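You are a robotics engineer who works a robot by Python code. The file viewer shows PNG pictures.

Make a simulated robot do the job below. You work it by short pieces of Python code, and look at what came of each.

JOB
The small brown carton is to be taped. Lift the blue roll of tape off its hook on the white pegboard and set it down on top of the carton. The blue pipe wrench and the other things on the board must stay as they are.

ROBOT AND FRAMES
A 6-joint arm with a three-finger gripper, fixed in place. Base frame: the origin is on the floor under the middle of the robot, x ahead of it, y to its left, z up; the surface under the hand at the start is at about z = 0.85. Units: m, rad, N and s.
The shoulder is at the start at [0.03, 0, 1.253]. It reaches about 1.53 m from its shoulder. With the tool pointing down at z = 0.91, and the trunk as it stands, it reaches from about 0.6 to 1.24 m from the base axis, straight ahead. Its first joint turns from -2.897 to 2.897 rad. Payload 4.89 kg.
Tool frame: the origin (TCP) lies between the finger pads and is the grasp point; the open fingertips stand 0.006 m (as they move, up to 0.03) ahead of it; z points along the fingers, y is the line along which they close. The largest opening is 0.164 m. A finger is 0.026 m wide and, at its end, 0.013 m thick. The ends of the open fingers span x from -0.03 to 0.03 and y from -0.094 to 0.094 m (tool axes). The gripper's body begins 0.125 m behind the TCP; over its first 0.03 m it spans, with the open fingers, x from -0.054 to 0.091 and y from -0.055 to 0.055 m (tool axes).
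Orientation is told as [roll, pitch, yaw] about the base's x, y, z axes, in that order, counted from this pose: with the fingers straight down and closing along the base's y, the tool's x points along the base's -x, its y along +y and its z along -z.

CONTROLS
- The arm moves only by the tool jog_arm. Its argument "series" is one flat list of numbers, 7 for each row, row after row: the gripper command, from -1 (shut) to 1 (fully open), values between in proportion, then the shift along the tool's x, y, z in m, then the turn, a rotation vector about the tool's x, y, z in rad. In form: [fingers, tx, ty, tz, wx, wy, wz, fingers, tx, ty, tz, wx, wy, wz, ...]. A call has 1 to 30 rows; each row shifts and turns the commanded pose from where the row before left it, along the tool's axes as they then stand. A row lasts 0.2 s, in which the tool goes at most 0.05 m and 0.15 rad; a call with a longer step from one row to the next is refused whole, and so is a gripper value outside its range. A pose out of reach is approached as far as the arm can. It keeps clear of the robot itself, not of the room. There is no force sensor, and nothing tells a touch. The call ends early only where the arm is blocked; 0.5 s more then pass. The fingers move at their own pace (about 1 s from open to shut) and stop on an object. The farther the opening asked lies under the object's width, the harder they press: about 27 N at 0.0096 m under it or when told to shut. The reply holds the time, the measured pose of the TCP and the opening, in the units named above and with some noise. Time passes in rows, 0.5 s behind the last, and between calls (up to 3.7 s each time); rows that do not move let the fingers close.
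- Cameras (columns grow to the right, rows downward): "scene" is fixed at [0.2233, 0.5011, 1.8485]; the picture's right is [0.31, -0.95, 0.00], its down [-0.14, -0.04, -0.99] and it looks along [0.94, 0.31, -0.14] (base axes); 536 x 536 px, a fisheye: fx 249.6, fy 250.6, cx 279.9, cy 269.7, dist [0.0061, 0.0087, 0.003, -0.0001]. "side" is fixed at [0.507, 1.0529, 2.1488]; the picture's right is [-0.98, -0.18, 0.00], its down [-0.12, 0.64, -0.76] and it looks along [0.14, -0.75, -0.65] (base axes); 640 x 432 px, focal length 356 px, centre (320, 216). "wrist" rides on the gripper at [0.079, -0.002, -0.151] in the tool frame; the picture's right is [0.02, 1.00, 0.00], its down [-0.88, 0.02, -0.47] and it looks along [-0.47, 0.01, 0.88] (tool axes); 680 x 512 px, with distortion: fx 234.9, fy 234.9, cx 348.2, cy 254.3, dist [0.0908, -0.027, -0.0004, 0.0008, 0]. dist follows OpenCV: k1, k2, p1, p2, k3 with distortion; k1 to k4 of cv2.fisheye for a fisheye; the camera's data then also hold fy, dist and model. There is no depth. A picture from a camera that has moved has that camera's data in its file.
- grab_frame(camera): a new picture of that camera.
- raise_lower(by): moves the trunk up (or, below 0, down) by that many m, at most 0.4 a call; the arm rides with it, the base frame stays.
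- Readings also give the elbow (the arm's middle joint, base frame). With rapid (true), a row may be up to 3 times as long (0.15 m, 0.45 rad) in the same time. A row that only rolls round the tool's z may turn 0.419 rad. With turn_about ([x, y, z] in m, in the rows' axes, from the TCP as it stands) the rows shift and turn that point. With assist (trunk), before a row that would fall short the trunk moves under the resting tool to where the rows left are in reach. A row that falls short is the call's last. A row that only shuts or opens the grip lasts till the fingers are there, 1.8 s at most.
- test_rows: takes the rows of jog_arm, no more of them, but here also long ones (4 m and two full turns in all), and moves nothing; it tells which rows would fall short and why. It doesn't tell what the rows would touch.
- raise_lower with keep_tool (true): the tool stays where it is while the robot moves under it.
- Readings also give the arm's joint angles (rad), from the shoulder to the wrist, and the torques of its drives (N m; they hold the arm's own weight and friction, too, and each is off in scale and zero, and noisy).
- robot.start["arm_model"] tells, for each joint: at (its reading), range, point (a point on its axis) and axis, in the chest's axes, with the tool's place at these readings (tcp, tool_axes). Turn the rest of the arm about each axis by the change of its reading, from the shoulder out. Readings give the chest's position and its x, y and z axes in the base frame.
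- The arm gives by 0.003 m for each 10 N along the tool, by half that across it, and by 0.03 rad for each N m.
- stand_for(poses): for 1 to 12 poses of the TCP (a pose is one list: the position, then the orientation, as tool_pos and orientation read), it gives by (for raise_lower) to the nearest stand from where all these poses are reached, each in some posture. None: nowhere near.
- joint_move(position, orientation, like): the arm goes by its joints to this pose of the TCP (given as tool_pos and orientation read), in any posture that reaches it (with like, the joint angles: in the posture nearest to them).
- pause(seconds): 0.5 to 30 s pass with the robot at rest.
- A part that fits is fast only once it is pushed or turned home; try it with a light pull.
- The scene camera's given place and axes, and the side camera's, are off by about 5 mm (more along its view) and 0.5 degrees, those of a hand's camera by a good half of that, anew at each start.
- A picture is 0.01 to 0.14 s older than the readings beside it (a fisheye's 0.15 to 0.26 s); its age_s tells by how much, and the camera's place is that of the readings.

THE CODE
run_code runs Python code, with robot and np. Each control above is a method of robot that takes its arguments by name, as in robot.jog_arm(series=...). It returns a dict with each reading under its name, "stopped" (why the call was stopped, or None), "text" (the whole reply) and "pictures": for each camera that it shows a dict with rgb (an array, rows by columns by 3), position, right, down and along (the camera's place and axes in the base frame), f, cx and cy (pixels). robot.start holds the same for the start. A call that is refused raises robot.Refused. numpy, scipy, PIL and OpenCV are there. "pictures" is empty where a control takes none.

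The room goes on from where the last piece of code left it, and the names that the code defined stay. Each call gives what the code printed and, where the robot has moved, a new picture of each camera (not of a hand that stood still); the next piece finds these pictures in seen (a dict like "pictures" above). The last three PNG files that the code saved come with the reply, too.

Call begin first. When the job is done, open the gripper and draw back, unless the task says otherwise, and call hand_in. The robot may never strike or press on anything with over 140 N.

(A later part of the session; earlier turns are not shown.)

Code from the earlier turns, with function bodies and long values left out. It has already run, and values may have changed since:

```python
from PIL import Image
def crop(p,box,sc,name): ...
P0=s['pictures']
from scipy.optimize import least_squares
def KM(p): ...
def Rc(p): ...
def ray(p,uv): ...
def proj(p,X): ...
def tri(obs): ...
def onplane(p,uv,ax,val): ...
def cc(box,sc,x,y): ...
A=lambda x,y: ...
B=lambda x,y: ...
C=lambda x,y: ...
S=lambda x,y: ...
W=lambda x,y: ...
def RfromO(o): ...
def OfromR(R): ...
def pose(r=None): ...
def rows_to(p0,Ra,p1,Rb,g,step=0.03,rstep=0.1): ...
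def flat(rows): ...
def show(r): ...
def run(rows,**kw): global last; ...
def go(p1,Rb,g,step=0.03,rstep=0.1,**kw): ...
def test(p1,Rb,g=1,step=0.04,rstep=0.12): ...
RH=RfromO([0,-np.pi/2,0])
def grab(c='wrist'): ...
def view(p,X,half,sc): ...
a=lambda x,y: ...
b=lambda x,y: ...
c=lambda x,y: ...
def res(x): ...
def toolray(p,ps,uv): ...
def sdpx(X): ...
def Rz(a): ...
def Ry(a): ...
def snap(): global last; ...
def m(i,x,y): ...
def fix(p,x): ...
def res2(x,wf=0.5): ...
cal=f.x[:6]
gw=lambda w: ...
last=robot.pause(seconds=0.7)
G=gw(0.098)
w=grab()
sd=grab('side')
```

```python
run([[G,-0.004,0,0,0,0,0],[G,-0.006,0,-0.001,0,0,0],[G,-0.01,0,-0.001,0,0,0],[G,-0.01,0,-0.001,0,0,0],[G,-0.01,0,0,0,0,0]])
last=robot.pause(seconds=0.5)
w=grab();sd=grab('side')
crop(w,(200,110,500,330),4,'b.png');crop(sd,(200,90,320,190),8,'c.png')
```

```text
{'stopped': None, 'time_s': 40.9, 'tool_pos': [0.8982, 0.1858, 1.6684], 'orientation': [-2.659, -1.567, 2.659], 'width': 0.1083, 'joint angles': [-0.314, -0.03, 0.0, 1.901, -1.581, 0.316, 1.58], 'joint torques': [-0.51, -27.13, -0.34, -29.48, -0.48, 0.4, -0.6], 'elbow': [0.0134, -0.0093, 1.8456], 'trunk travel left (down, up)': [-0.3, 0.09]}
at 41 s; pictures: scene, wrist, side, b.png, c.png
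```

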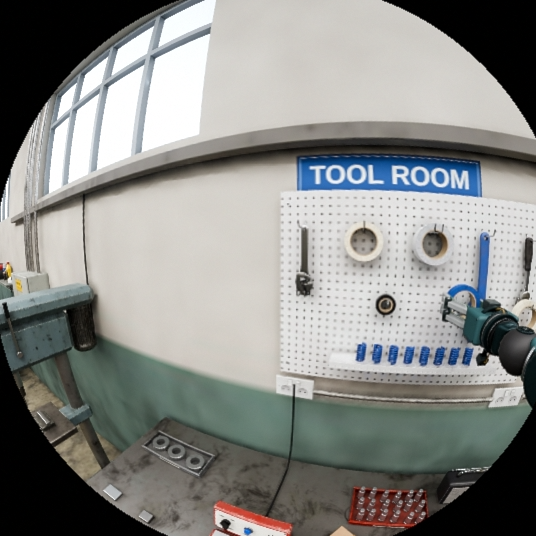

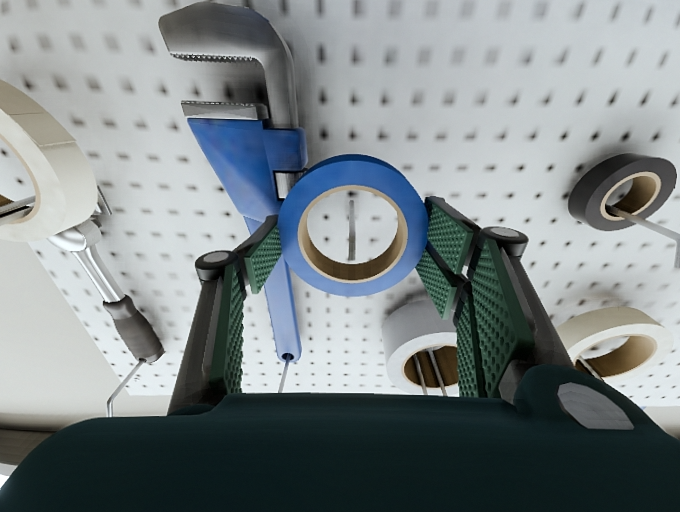

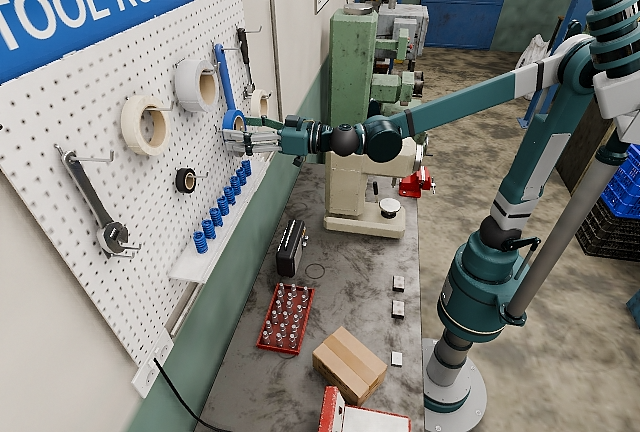

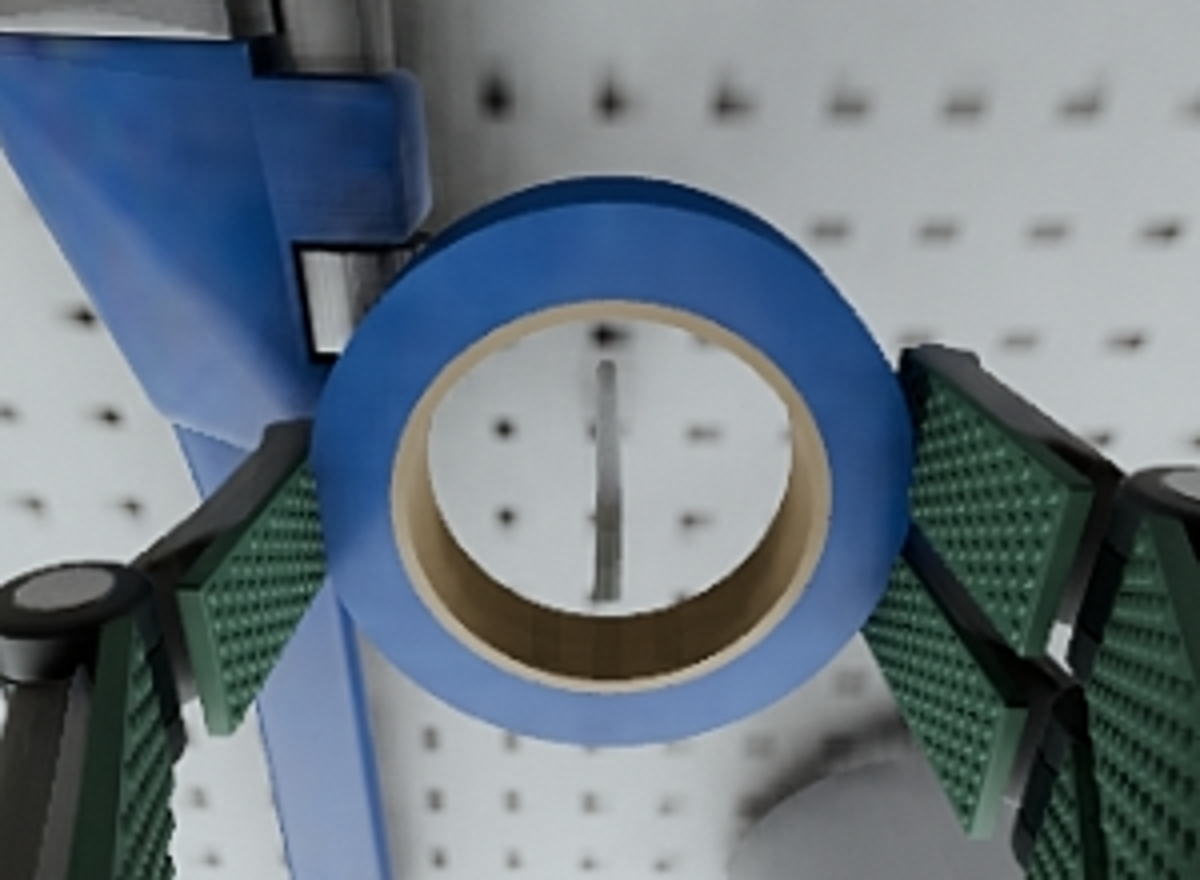

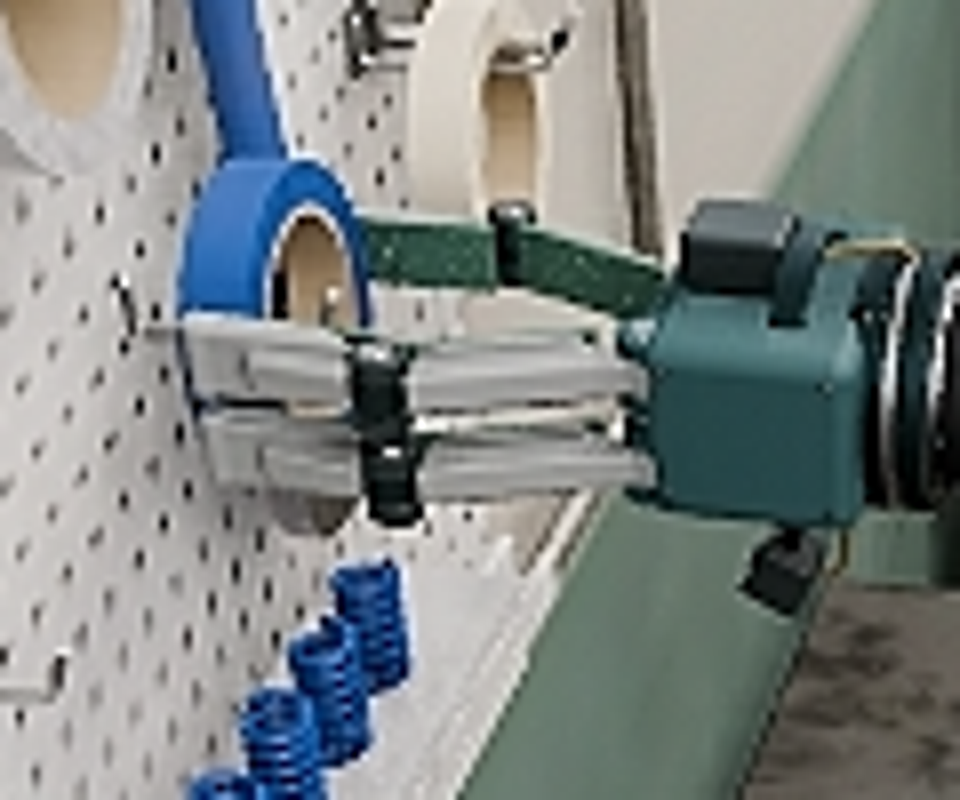

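```python
run([[G,0,0,-0.01,0,0,0]]*6+[[G,0,0,-0.02,0,0,0]]*4)
last=robot.pause(seconds=0.5)
RD=RfromO([0,0,0])
for yaw in [0,0.7]:
    p,R=pose();Rq=RfromO([0,0,yaw])
    rows=rows_to(p,R,[0.62,0.36,1.40],Rq,G,1,10)+rows_to([0.62,0.36,1.40],Rq,[0.512,0.433,1.15],Rq,G,1,10)+rows_to([0.512,0.433,1.15],Rq,[0.512,0.433,1.0],Rq,G,1,10)
    print(yaw,robot.test_rows(series=flat(rows))['text'])
```

```text
{'stopped': None, 'time_s': 43.8, 'tool_pos': [0.7583, 0.1854, 1.6685], 'orientation': [-2.644, -1.567, 2.646], 'width': 0.1083, 'joint angles': [-0.408, -0.264, 0.0, 1.864, -1.581, 0.408, 1.58], 'joint torques': [1.03, -16.62, -0.88, -29.11, -1.41, 0.42, -0.11], 'elbow': [-0.1136, -0.0635, 1.8242], 'trunk travel left (down, up)': [-0.3, 0.09]}
0 every row is in reach
0.7 every row is in reach
at 44 s; pictures: scene, wrist, side
```

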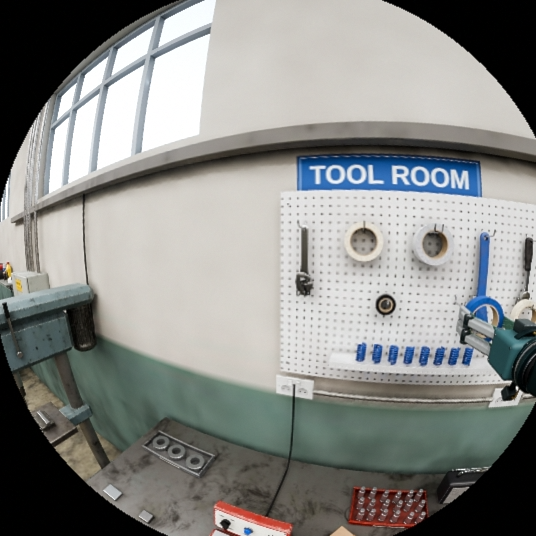

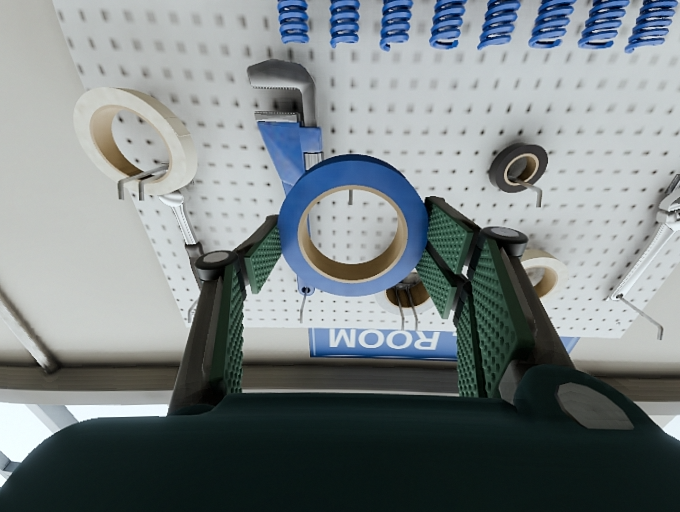

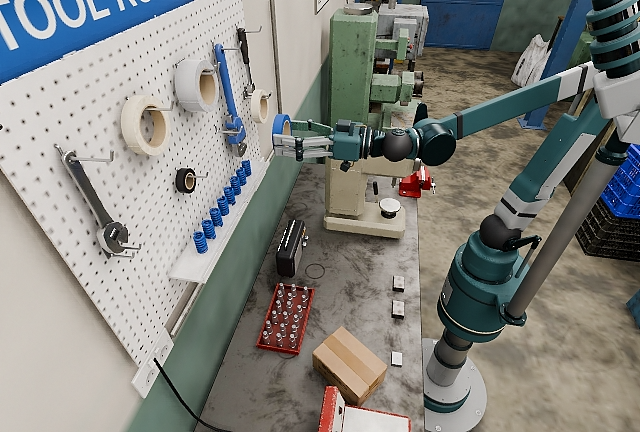

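```python
RP=RfromO([0,0,0.8])
go([0.62,0.36,1.40],RP,G,step=0.025,rstep=0.08)
CV=[]
for q in [[0.62,0.42,1.20],[0.55,0.55,1.20],[0.512,0.433,1.13]]:
    go(q,RP,G,step=0.025);snap()
for i,n in enumerate('abc'): crop(CV[i][0],(140,0,560,320),3,n+'.png')
```

```text
{'stopped': None, 'time_s': 49.1, 'tool_pos': [0.6188, 0.3618, 1.3989], 'orientation': [0.0, 0.002, 0.797], 'width': 0.1083, 'joint angles': [-0.553, 0.108, 0.0, 1.84, 0.0, 1.573, -0.246], 'joint torques': [1.17, -32.17, -0.93, -26.55, -0.18, 0.3, -0.12], 'elbow': [0.0863, 0.0326, 1.842], 'trunk travel left (down, up)': [-0.3, 0.09]}
{'stopped': None, 'time_s': 51.4, 'tool_pos': [0.6207, 0.4172, 1.2024], 'orientation': [0.001, 0.001, 0.797], 'width': 0.1083, 'joint angles': [-0.614, 0.307, 0.0, 2.194, 0.002, 1.571, -0.183], 'joint torques': [0.58, -38.05, -0.13, -22.13, -0.17, 0.29, -0.14], 'elbow': [0.1767, 0.1021, 1.819], 'trunk travel left (down, up)': [-0.3, 0.09]}
{'stopped': None, 'time_s': 53.9, 'tool_pos': [0.5505, 0.5529, 1.1978], 'orientation': [0.0, -0.005, 0.807], 'width': 0.1083, 'joint angles': [-0.815, 0.361, 0.0, 2.178, 0.0, 1.569, 0.01], 'joint torques': [-0.14, -40.87, -0.56, -21.04, -0.5, 0.42, -0.02], 'elbow': [0.1752, 0.1566, 1.8054], 'trunk travel left (down, up)': [-0.3, 0.09]}
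{'stopped': None, 'time_s': 56.1, 'tool_pos': [0.5098, 0.4334, 1.1312], 'orientation': [0.001, 0.003, 0.799], 'width': 0.1083, 'joint angles': [-0.733, 0.284, 0.0, 2.372, 0.0, 1.574, -0.063], 'joint torques': [-0.47, -34.33, -0.22, -18.27, -0.15, 0.23, -0.17], 'elbow': [0.1531, 0.1124, 1.8219], 'trunk travel left (down, up)': [-0.3, 0.09]}
at 57 s; pictures: scene, wrist, side, a.png, b.png, c.png
```

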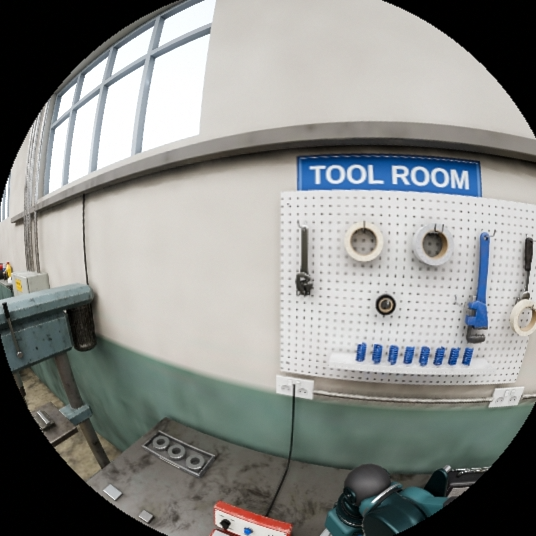

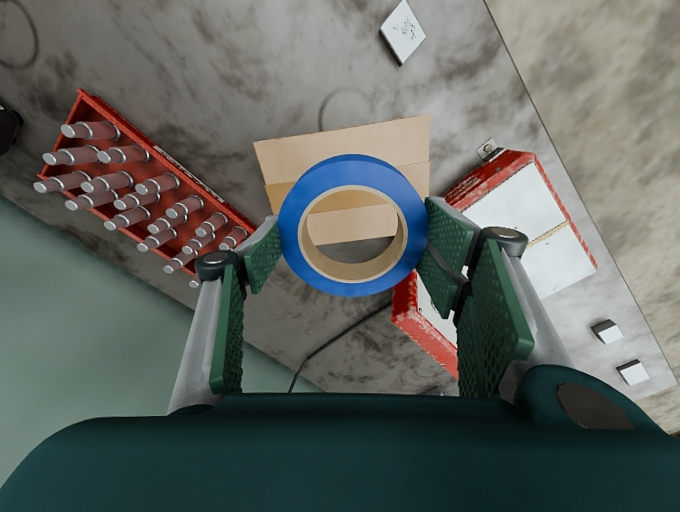

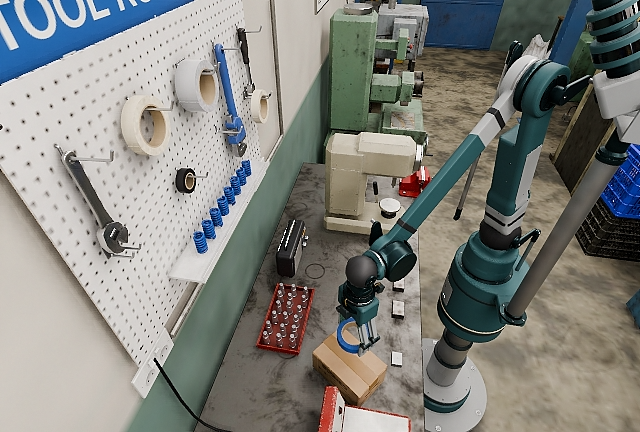

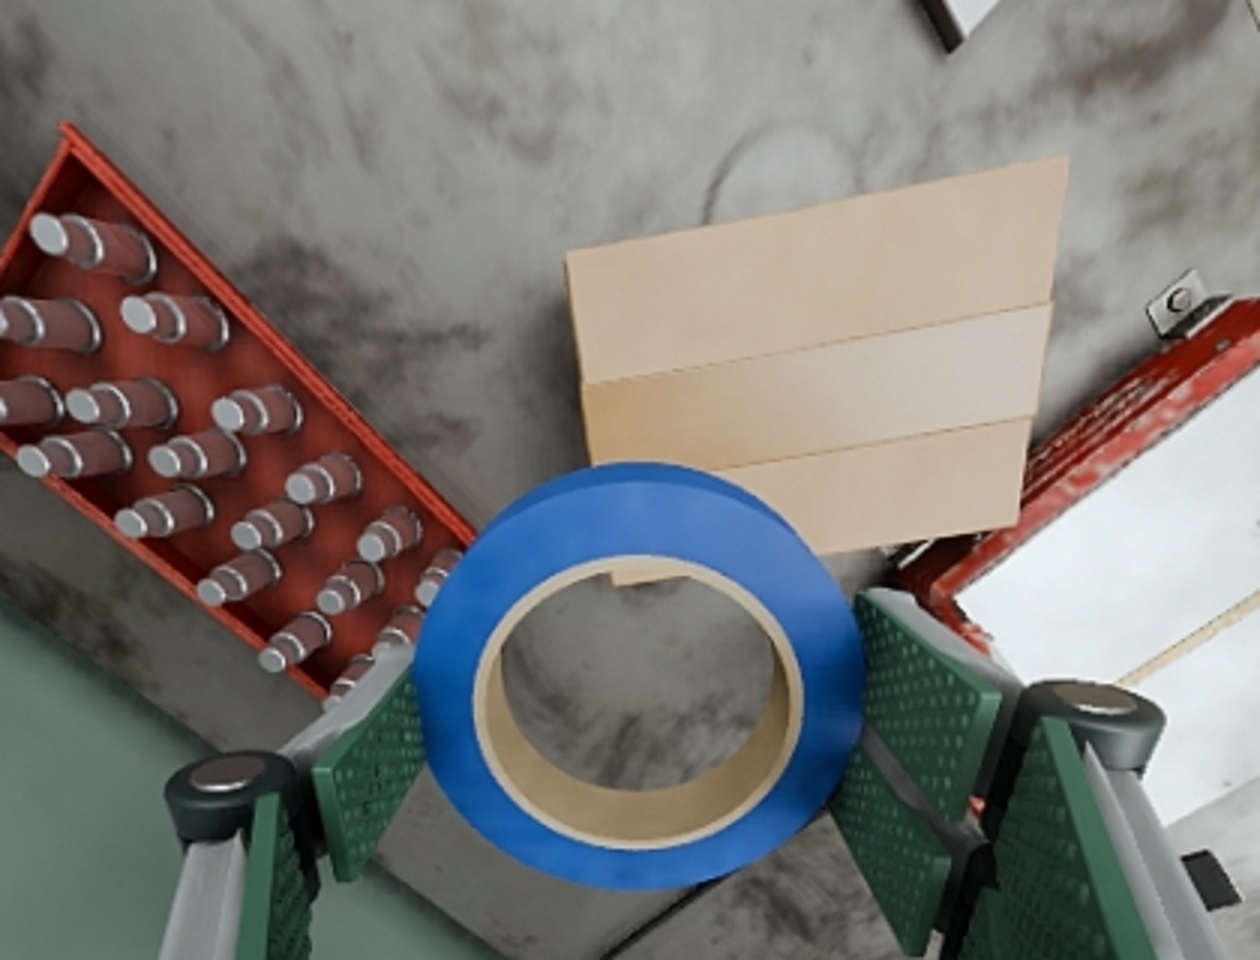

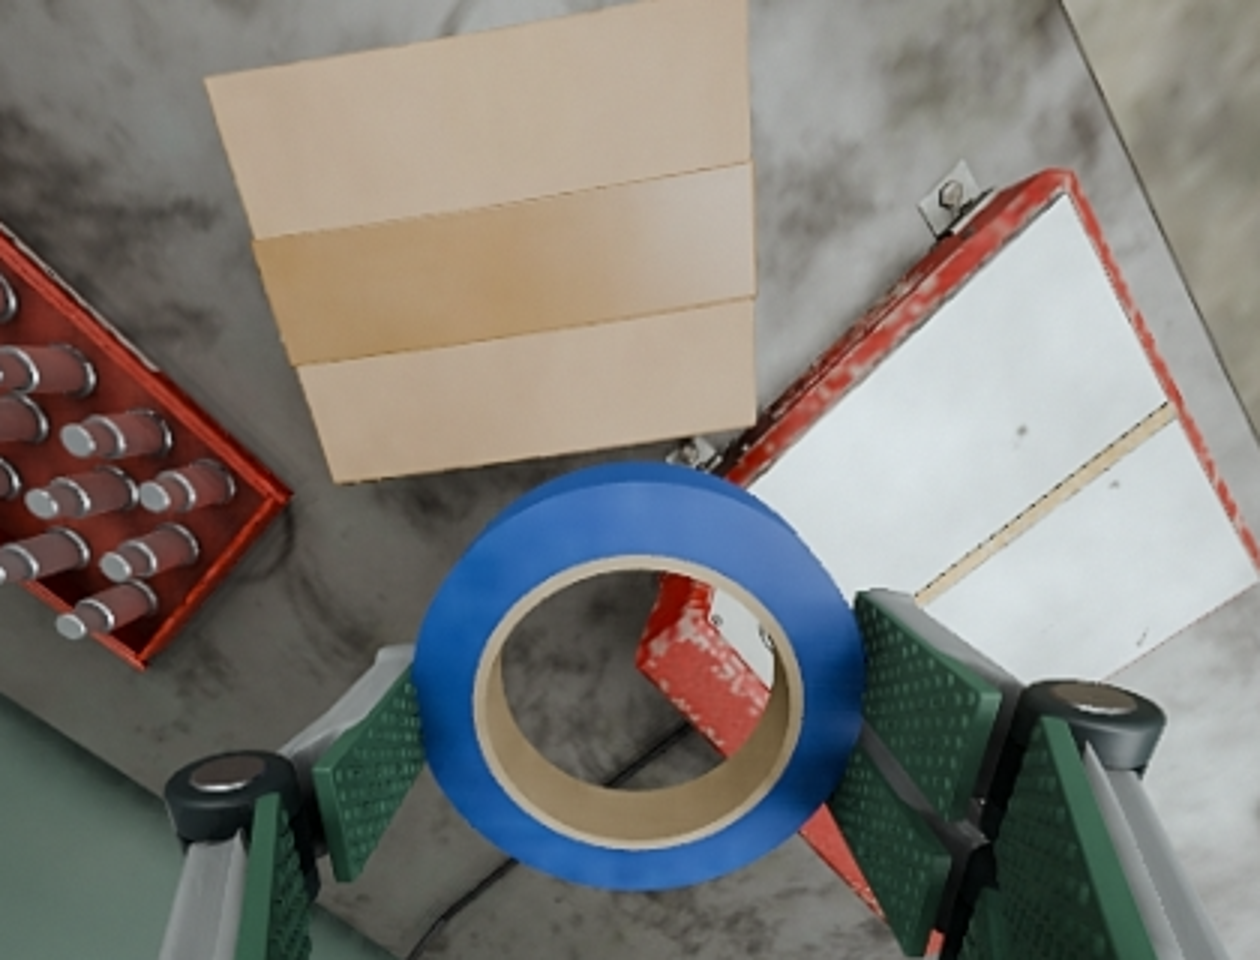

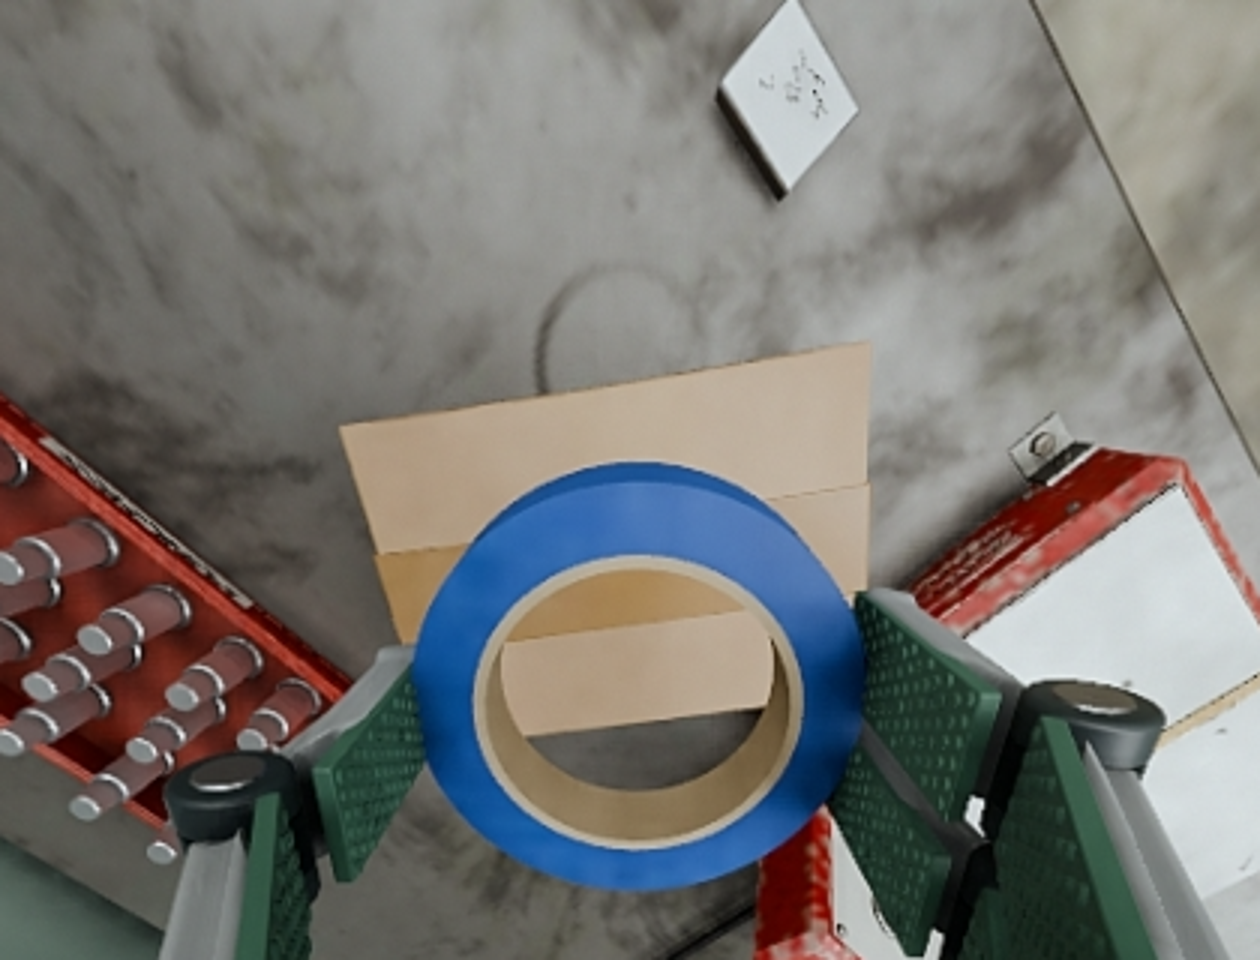

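```python
for cl in [cal,np.array([-0.002,0.0049,-0.0039,-0.0035,-0.0033,-0.0002])]:
    k=lambda i,x,y:(fix(CV[i][0],cl),cc((140,0),3,x,y))
    W2=lambda x,y:(fix(P0['wrist'],cl),cc((330,70),7,x,y))
    L=[[k(0,566,252),k(1,205,78),k(2,340,427),W2(168,550)],[k(0,612,586),k(1,335,483),W2(378,724)],[k(0,1018,526),k(1,756,426),W2(658,352)],[k(0,1070,154),k(2,872,342),W2(440,140)],
       [k(0,583,385),k(1,253,241),k(2,375,556)],[k(0,1053,301),k(1,752,160),k(2,870,484)]]
    T=[tri(l) for l in L]
    for t in T: print(t[0],np.abs(t[1]).max())
    print('centre',np.mean([t[0] for t in T[:4]],0))
    # roll in the hand
    pz,Rz_=CV[2][1]
    co=[k(2,*q) for q in [(474,705),(803,705),(640,555),(638,850)]];ou=[k(2,*q) for q in [(640,481),(638,890),(414,680),(864,690)]]
    bk=[k(2,640,461)];bi=[k(2,638,790)]
    def r3(x):
        C0=pz+Rz_@x[:3];n=Rz_@np.array([x[3],x[4],1]);n/=np.linalg.norm(n);out=[x[3]*.005,x[4]*.02]
        for Ls,r,off in [(co,.0412,0),(ou,.0563,0),(bk,.0563,.0246),(bi,.0382,.0246)]:
            for p,uv in Ls:
                o,d=ray(p,uv);Cc=C0+n*off;X=o+d*((Cc-o)@n)/(d@n);out.append(np.linalg.norm(X-Cc)-r)
        return np.array(out)
    f=least_squares(r3,[0,0,0.006,0,0]);print('roll in tool',f.x.round(4),f.fun.std())
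```

```text
[0.5593 0.3127 0.9619] 2.1
[0.6459 0.4336 0.9615] 1.8
[0.4704 0.5558 0.968 ] 0.7
[0.3871 0.4347 0.9685] 2.8
[0.5886 0.3524 0.9617] 0.8
[0.412  0.4772 0.962 ] 0.7
centre [0.515675 0.4342   0.964975]
roll in tool [ 0.0018 -0.0005  0.0076  0.0428 -0.0048] 0.00032048742346670565
[0.5584 0.3099 0.9598] 1.1
[0.6445 0.431  0.9617] 0.6
[0.4683 0.5552 0.9626] 1.1
[0.3826 0.4347 0.9591] 1.1
[0.5881 0.3522 0.9657] 0.5
[0.412  0.4771 0.9635] 0.7
centre [0.51345 0.4327  0.9608 ]
roll in tool [ 0.0004  0.0015  0.0061  0.0505 -0.004 ] 0.00032757787846443716
at 57 s; pictures: none, as the robot has not moved
```

```python
RQ=RfromO([0,0,0.9])@Ry(-0.04)
go([0.514,0.433,1.04],RQ,G,step=0.015,rstep=0.03)
last=robot.pause(seconds=0.5)
go([0.514,0.433,1.009],RQ,G,step=0.008);snap();show(last)
crop(CV[-1][0],(140,40,560,360),3,'a.png');crop(grab('side'),(290,300,410,420),7,'b.png')
```

```text
{'stopped': None, 'time_s': 58.5, 'tool_pos': [0.5142, 0.4315, 1.0411], 'orientation': [-0.002, -0.036, 0.9], 'width': 0.1083, 'joint angles': [-0.726, 0.415, 0.0, 2.56, 0.005, 1.536, -0.173], 'joint torques': [1.57, -35.95, -0.45, -15.15, -0.22, 0.1, -0.16], 'elbow': [0.2086, 0.1593, 1.7977], 'trunk travel left (down, up)': [-0.3, 0.09]}
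{'stopped': None, 'time_s': 60.2, 'tool_pos': [0.5129, 0.4333, 1.0092], 'orientation': [-0.002, -0.036, 0.9], 'width': 0.1083, 'joint angles': [-0.73, 0.468, 0.0, 2.625, 0.005, 1.534, -0.171], 'joint torques': [0.08, -38.21, -0.19, -13.61, -0.16, 0.21, -0.2], 'elbow': [0.2294, 0.1776, 1.7824], 'trunk travel left (down, up)': [-0.3, 0.09]}
{'stopped': None, 'time_s': 60.8, 'tool_pos': [0.513, 0.4341, 1.0101], 'orientation': [-0.002, -0.036, 0.9], 'width': 0.1083, 'joint angles': [-0.73, 0.468, 0.0, 2.623, 0.005, 1.536, -0.171], 'joint torques': [-0.24, -38.52, -0.79, -13.9, -0.31, 0.24, -0.25], 'elbow': [0.2294, 0.1776, 1.7824], 'trunk travel left (down, up)': [-0.3, 0.09]}
at 61 s; pictures: scene, wrist, side, a.png, b.png
```

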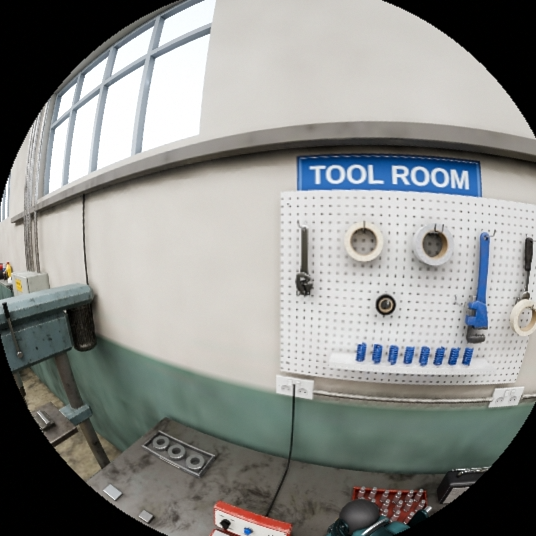

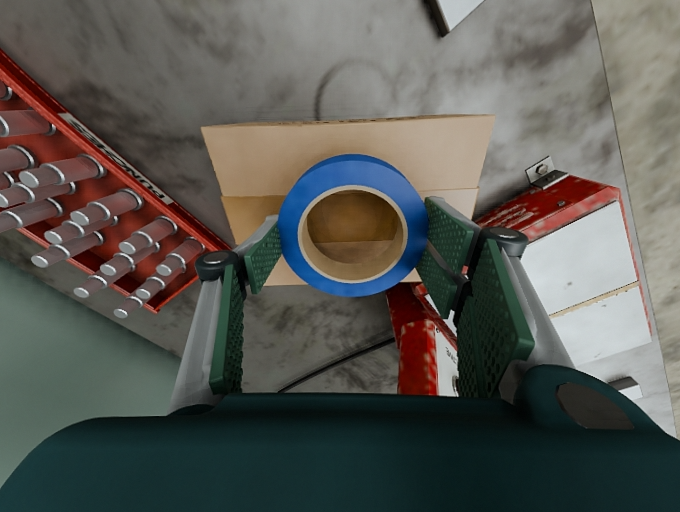

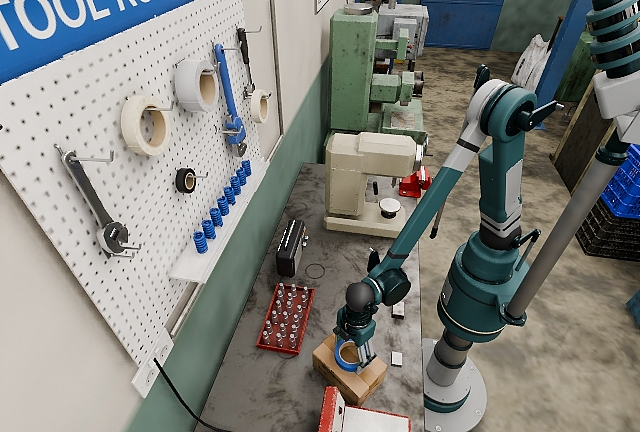

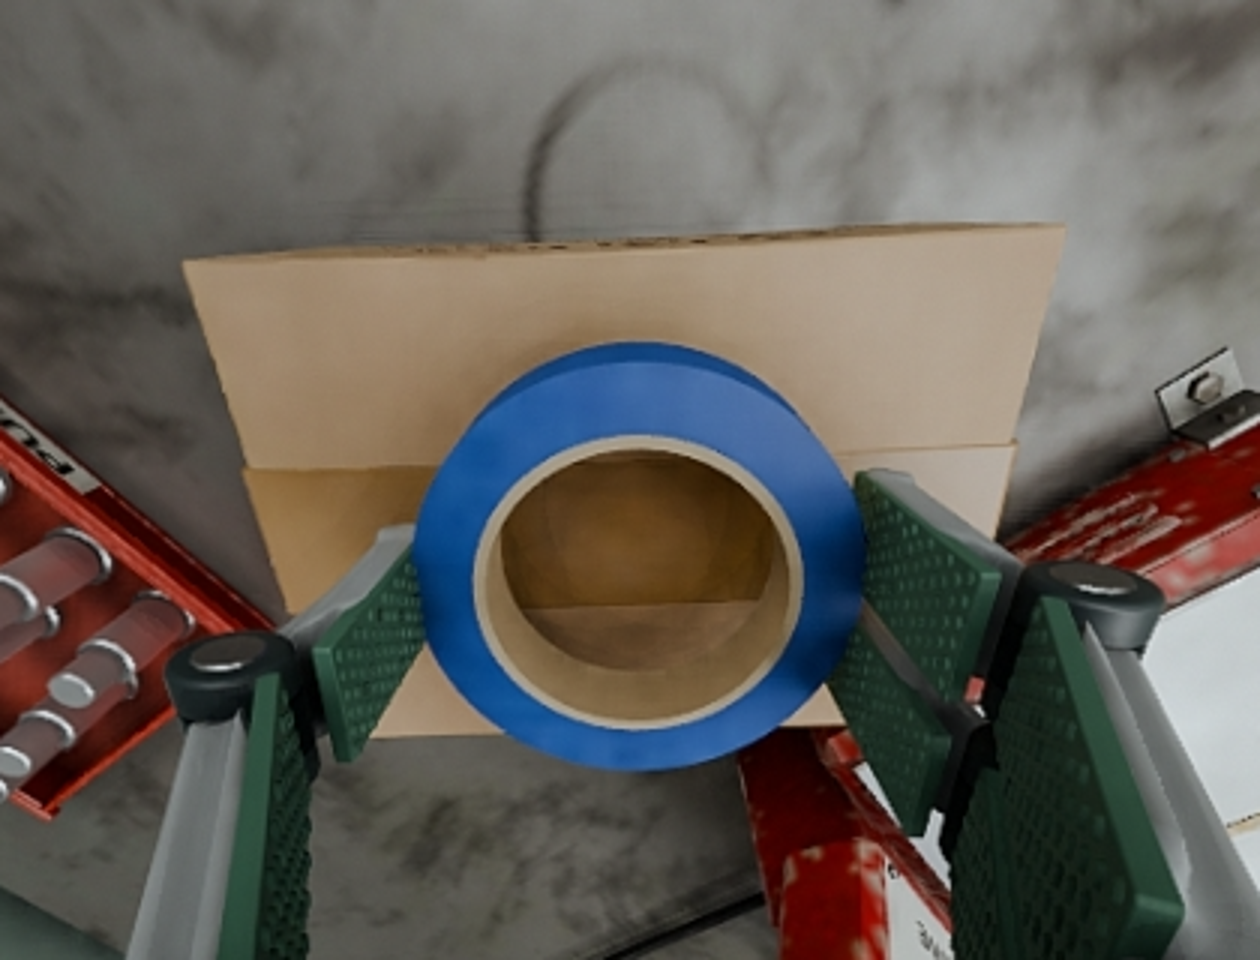

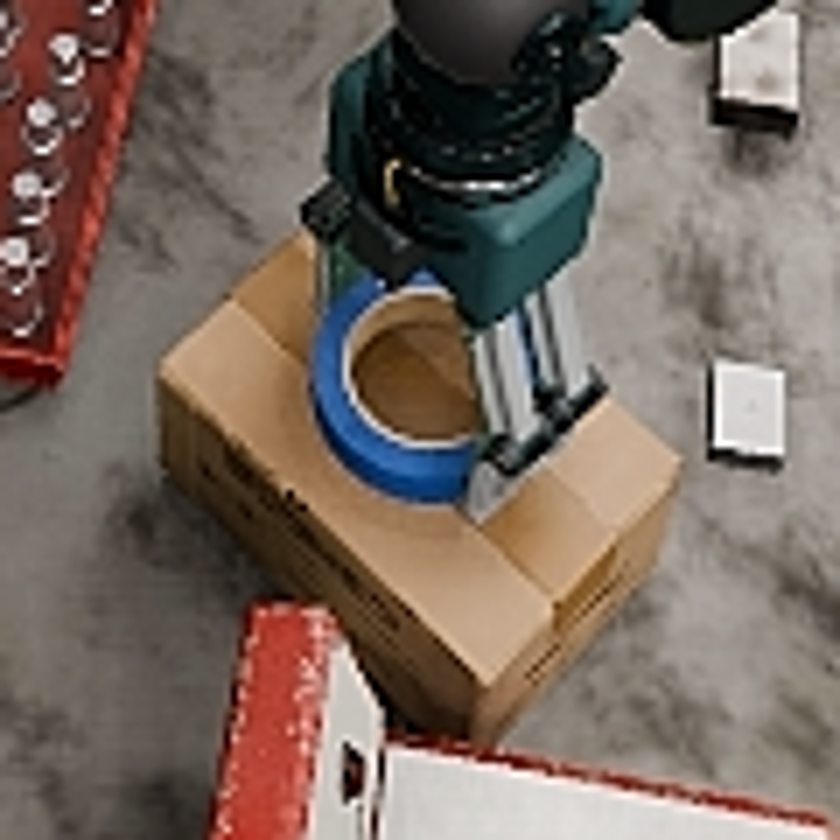

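```python
for cl in [cal,np.array([-0.002,0.0049,-0.0039,-0.0035,-0.0033,-0.0002])]:
    k=lambda i,x,y:(fix(CV[i][0],cl),cc((140,0),3,x,y))
    n_=lambda x,y:(fix(CV[3][0],cl),cc((140,40),3,x,y))
    for l in [[k(0,566,252),k(1,205,78),k(2,340,427),n_(183,262)],[k(0,1070,154),k(2,872,342),n_(1065,226)],[k(0,583,385),k(1,253,241),k(2,375,556),n_(243,469)],[k(0,1053,301),k(1,752,160),k(2,870,484),n_(1017,442)]]:
        t=tri(l);print(t[0],np.abs(t[1]).max())
def tq(n=3):
    global last
    T=[]
    for i in range(n):
        last=robot.pause(seconds=0.5);T.append(last['joint torques'])
    return np.mean(T,0)
base=None
for i in range(9):
    p,R=pose();d=R.T@np.array([0,0,-0.004 if i<2 else -0.002])
    last=robot.jog_arm(series=flat([[G,*d,0,0,0]]));t=tq()
    print(last['tool_pos'],last['width'],t.round(2))
    if base is None: base=t
    if t[1]-base[1]>3.0 and t[3]-base[3]>1.5 or t[3]-base[3]>2.5: print('touch');break
    if last['tool_pos'][2]<0.9915: break
crop(grab(),(140,40,560,360),3,'a.png')
```

```text
[0.5584 0.3115 0.959 ] 0.7
[0.3826 0.4355 0.9559] 1.4
[0.5889 0.3519 0.9603] 1.0
[0.4115 0.4773 0.9597] 0.9
[0.5579 0.3117 0.9624] 2.5
[0.3838 0.4354 0.9612] 1.0
[0.5883 0.3522 0.9636] 1.5
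[0.4119 0.4771 0.9633] 0.7
[0.513, 0.4332, 1.0046] 0.1083 [  0.42 -37.63  -0.75 -14.05  -0.19   0.12  -0.16]
[0.5134, 0.4346, 1.0004] 0.1083 [  0.19 -38.26  -0.31 -13.48  -0.21   0.29  -0.15]
[0.5137, 0.4321, 0.9986] 0.1083 [-1.000e-02 -3.818e+01 -2.500e-01 -1.309e+01 -1.300e-01  2.400e-01
 -2.100e-01]
[0.5117, 0.4333, 0.997] 0.1083 [  0.43 -38.23  -0.33 -13.23  -0.19   0.28  -0.15]
[0.514, 0.4338, 0.9955] 0.1083 [  0.61 -37.73  -0.37 -13.39  -0.14   0.25  -0.19]
[0.5142, 0.432, 0.9919] 0.1083 [  0.19 -38.33  -0.77 -13.35  -0.13   0.29  -0.15]
[0.5135, 0.4341, 0.9912] 0.1083 [  0.18 -38.11  -0.77 -12.94  -0.17   0.13  -0.17]
at 75 s; pictures: scene, wrist, side, a.png
```

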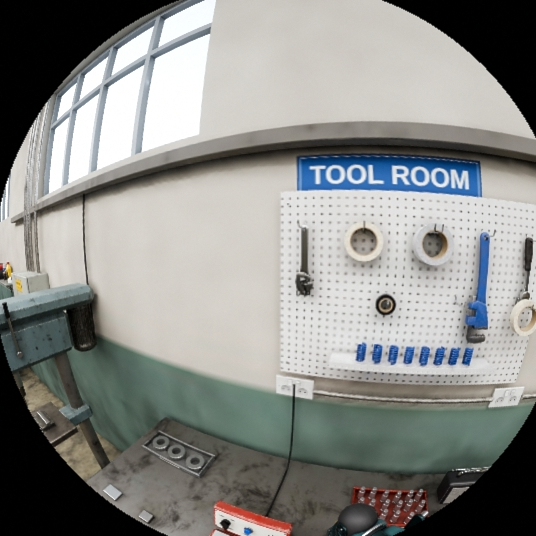

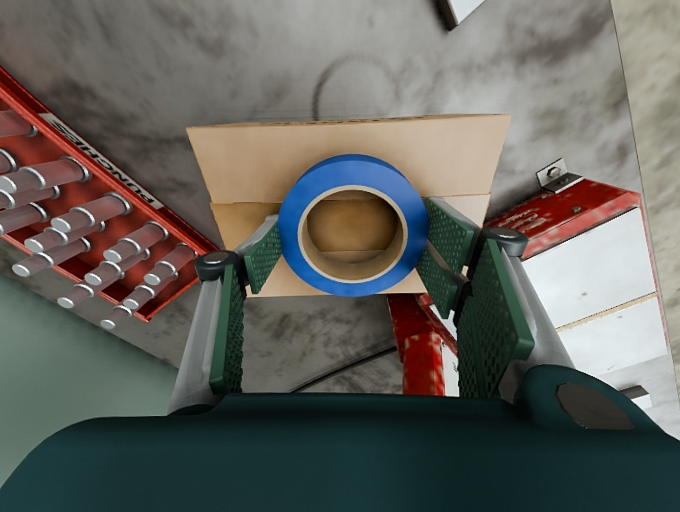

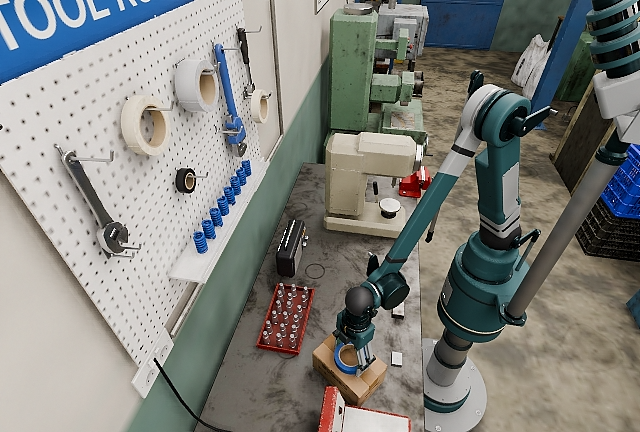

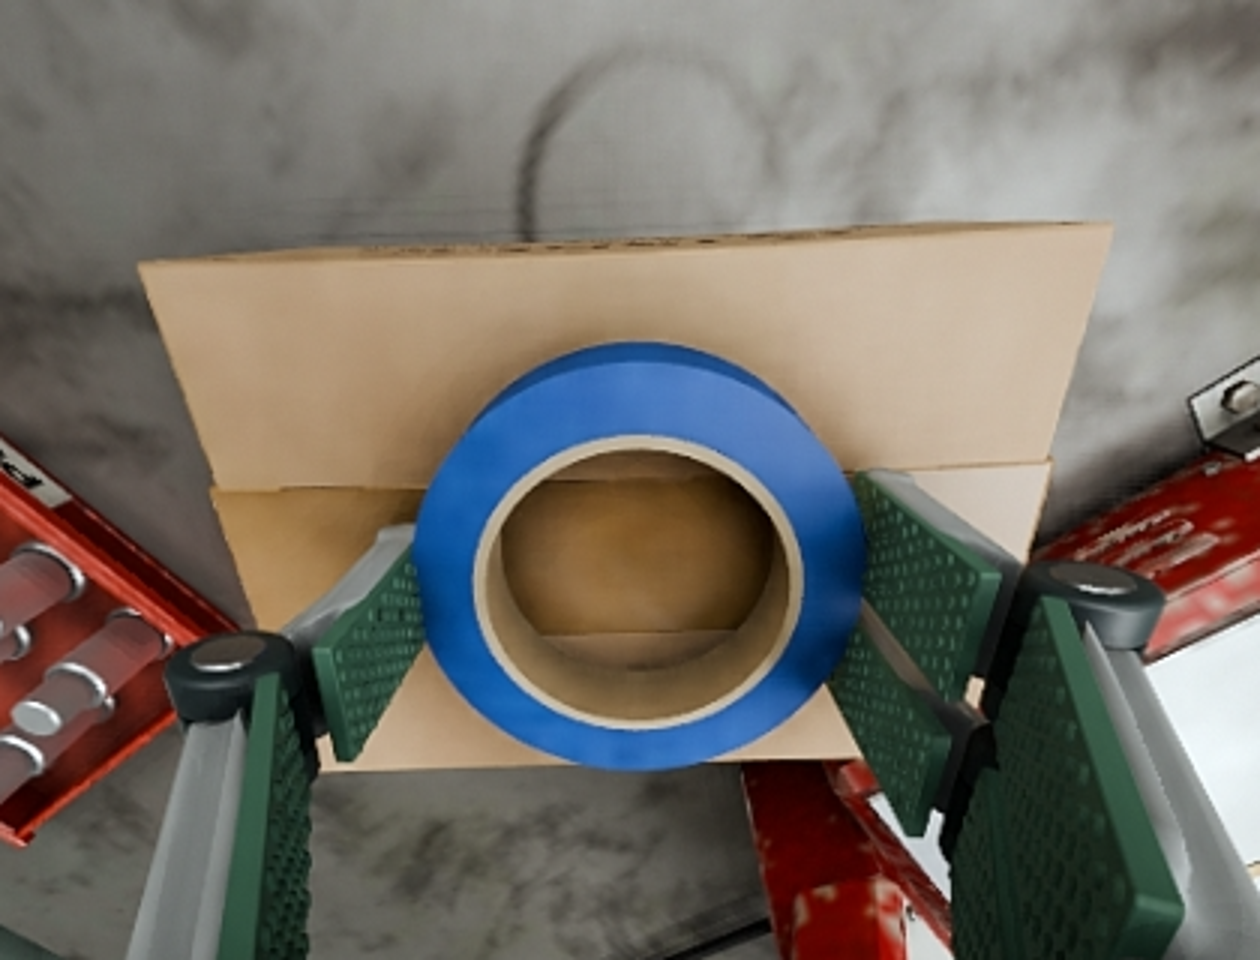

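```python
np.set_printoptions(suppress=True)
base=np.array([0.3,-38.1,-0.5,-13.2,-0.16,0.23,-0.17])
for i in range(5):
    p,R=pose();d=R.T@np.array([0,0,-0.0015])
    last=robot.jog_arm(series=flat([[G,*d,0,0,0]]));t=tq()
    print(last['tool_pos'],last['width'],t.round(2))
    if (t[1]-base[1])+(t[3]-base[3])>2.5: print('touch');break
crop(grab(),(140,40,560,360),3,'a.png')
```

```text
[0.514, 0.4334, 0.9893] 0.1083 [  0.36 -38.21  -0.64 -12.68  -0.09   0.21  -0.15]
[0.5142, 0.433, 0.9891] 0.1083 [  1.25 -36.93  -0.43 -12.32   0.34   0.31  -0.38]
[0.5129, 0.4318, 0.9891] 0.1083 [  0.25 -35.92  -0.29 -10.78  -0.61  -0.09   0.05]
touch
at 81 s; pictures: scene, wrist, side, a.png
```

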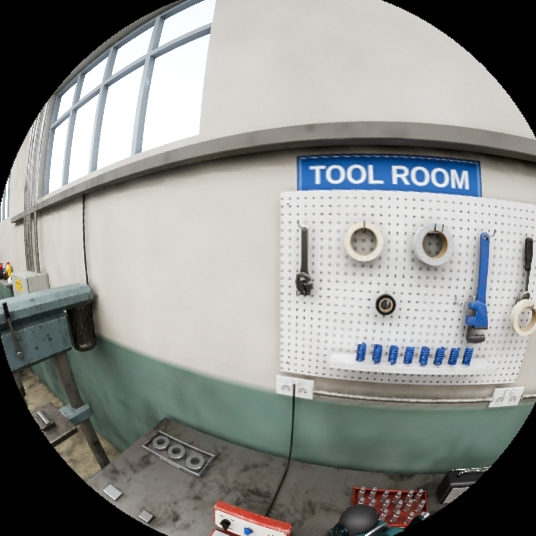

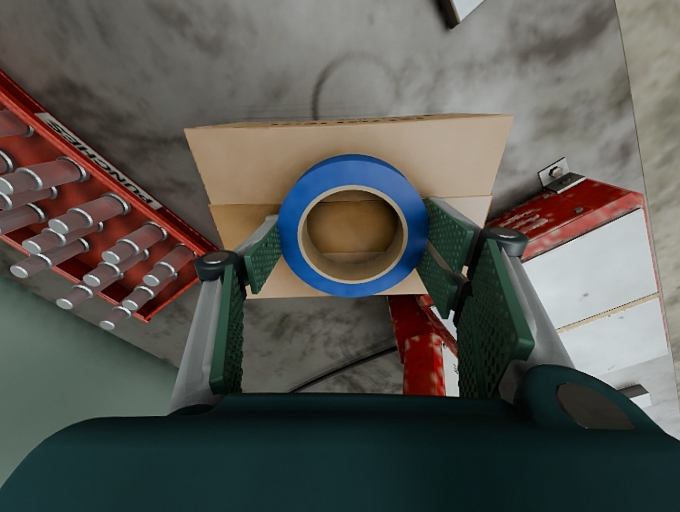

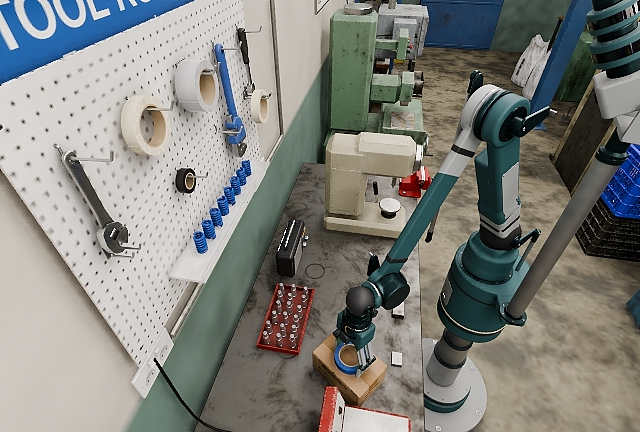

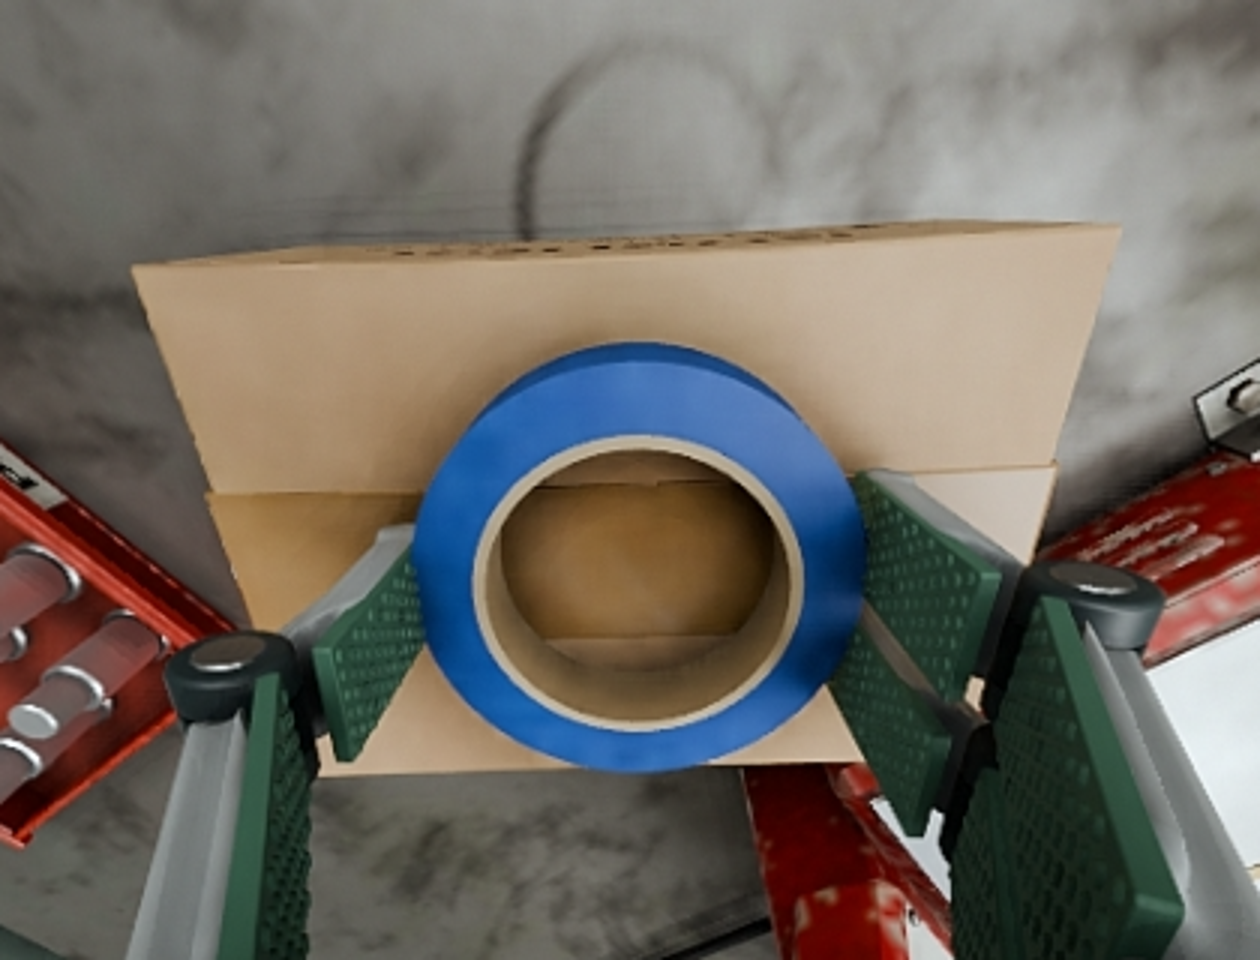

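```python
run([[gw(0.106),0,0,0,0,0,0],[gw(0.115),0,0,0,0,0,0],[gw(0.128),0,0,0,0,0,0],[gw(0.145),0,0,0,0,0,0]])
last=robot.pause(seconds=0.7);show(last)
crop(grab(),(140,40,560,360),3,'a.png')
p,R=pose()
go(p+[0,0,0.06],R,gw(0.145),step=0.012)
go([0.56,0.36,1.28],RfromO([0,0,0.8]),1,step=0.03)
last=robot.pause(seconds=2)
sd=grab('side');sc=grab('scene')
crop(sd,(290,300,410,420),7,'b.png')
M=Image.new('RGB',(1320,1500))
for j,(s1,s2) in enumerate([(P0['side'],P0['scene']),(sd,sc)]):
    M.paste(Image.fromarray(s1['rgb']).crop((40,10,290,300)).resize((625,725),Image.BICUBIC),(0,j*750))
    M.paste(Image.fromarray(s2['rgb']).crop((270,180,536,400)).resize((665,550),Image.BICUBIC),(640,j*750))
M.save('c.png')
```

```text
{'stopped': None, 'time_s': 82.8, 'tool_pos': [0.5136, 0.4319, 0.9874], 'orientation': [0.0, -0.046, 0.899], 'width': 0.1453, 'joint angles': [-0.728, 0.506, 0.0, 2.672, 0.007, 1.525, -0.171], 'joint torques': [-0.39, -37.28, 0.23, -12.59, -0.19, 0.09, -0.19], 'elbow': [0.2471, 0.1911, 1.7697], 'trunk travel left (down, up)': [-0.3, 0.09]}
{'stopped': None, 'time_s': 83.5, 'tool_pos': [0.5136, 0.4319, 0.9874], 'orientation': [0.0, -0.046, 0.899], 'width': 0.1453, 'joint angles': [-0.728, 0.506, 0.0, 2.672, 0.007, 1.525, -0.171], 'joint torques': [0.57, -38.61, -0.54, -12.44, 0.02, 0.2, -0.11], 'elbow': [0.2471, 0.1911, 1.7697], 'trunk travel left (down, up)': [-0.3, 0.09]}
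{'stopped': None, 'time_s': 85.1, 'tool_pos': [0.5126, 0.4337, 1.0461], 'orientation': [0.0, -0.043, 0.9], 'width': 0.1453, 'joint angles': [-0.73, 0.405, 0.0, 2.553, 0.007, 1.529, -0.169], 'joint torques': [0.93, -36.82, -0.15, -14.32, -0.12, 0.17, -0.06], 'elbow': [0.2033, 0.1551, 1.7983], 'trunk travel left (down, up)': [-0.3, 0.09]}
{'stopped': None, 'time_s': 87.3, 'tool_pos': [0.5623, 0.3578, 1.2818], 'orientation': [0.0, -0.005, 0.801], 'width': 0.1642, 'joint angles': [-0.592, 0.105, 0.0, 2.075, 0.002, 1.567, -0.209], 'joint torques': [-0.08, -30.45, -1.05, -24.1, -0.1, 0.4, -0.17], 'elbow': [0.08, 0.0339, 1.8454], 'trunk travel left (down, up)': [-0.3, 0.09]}
at 89 s; pictures: scene, wrist, side, a.png, b.png, c.png
```

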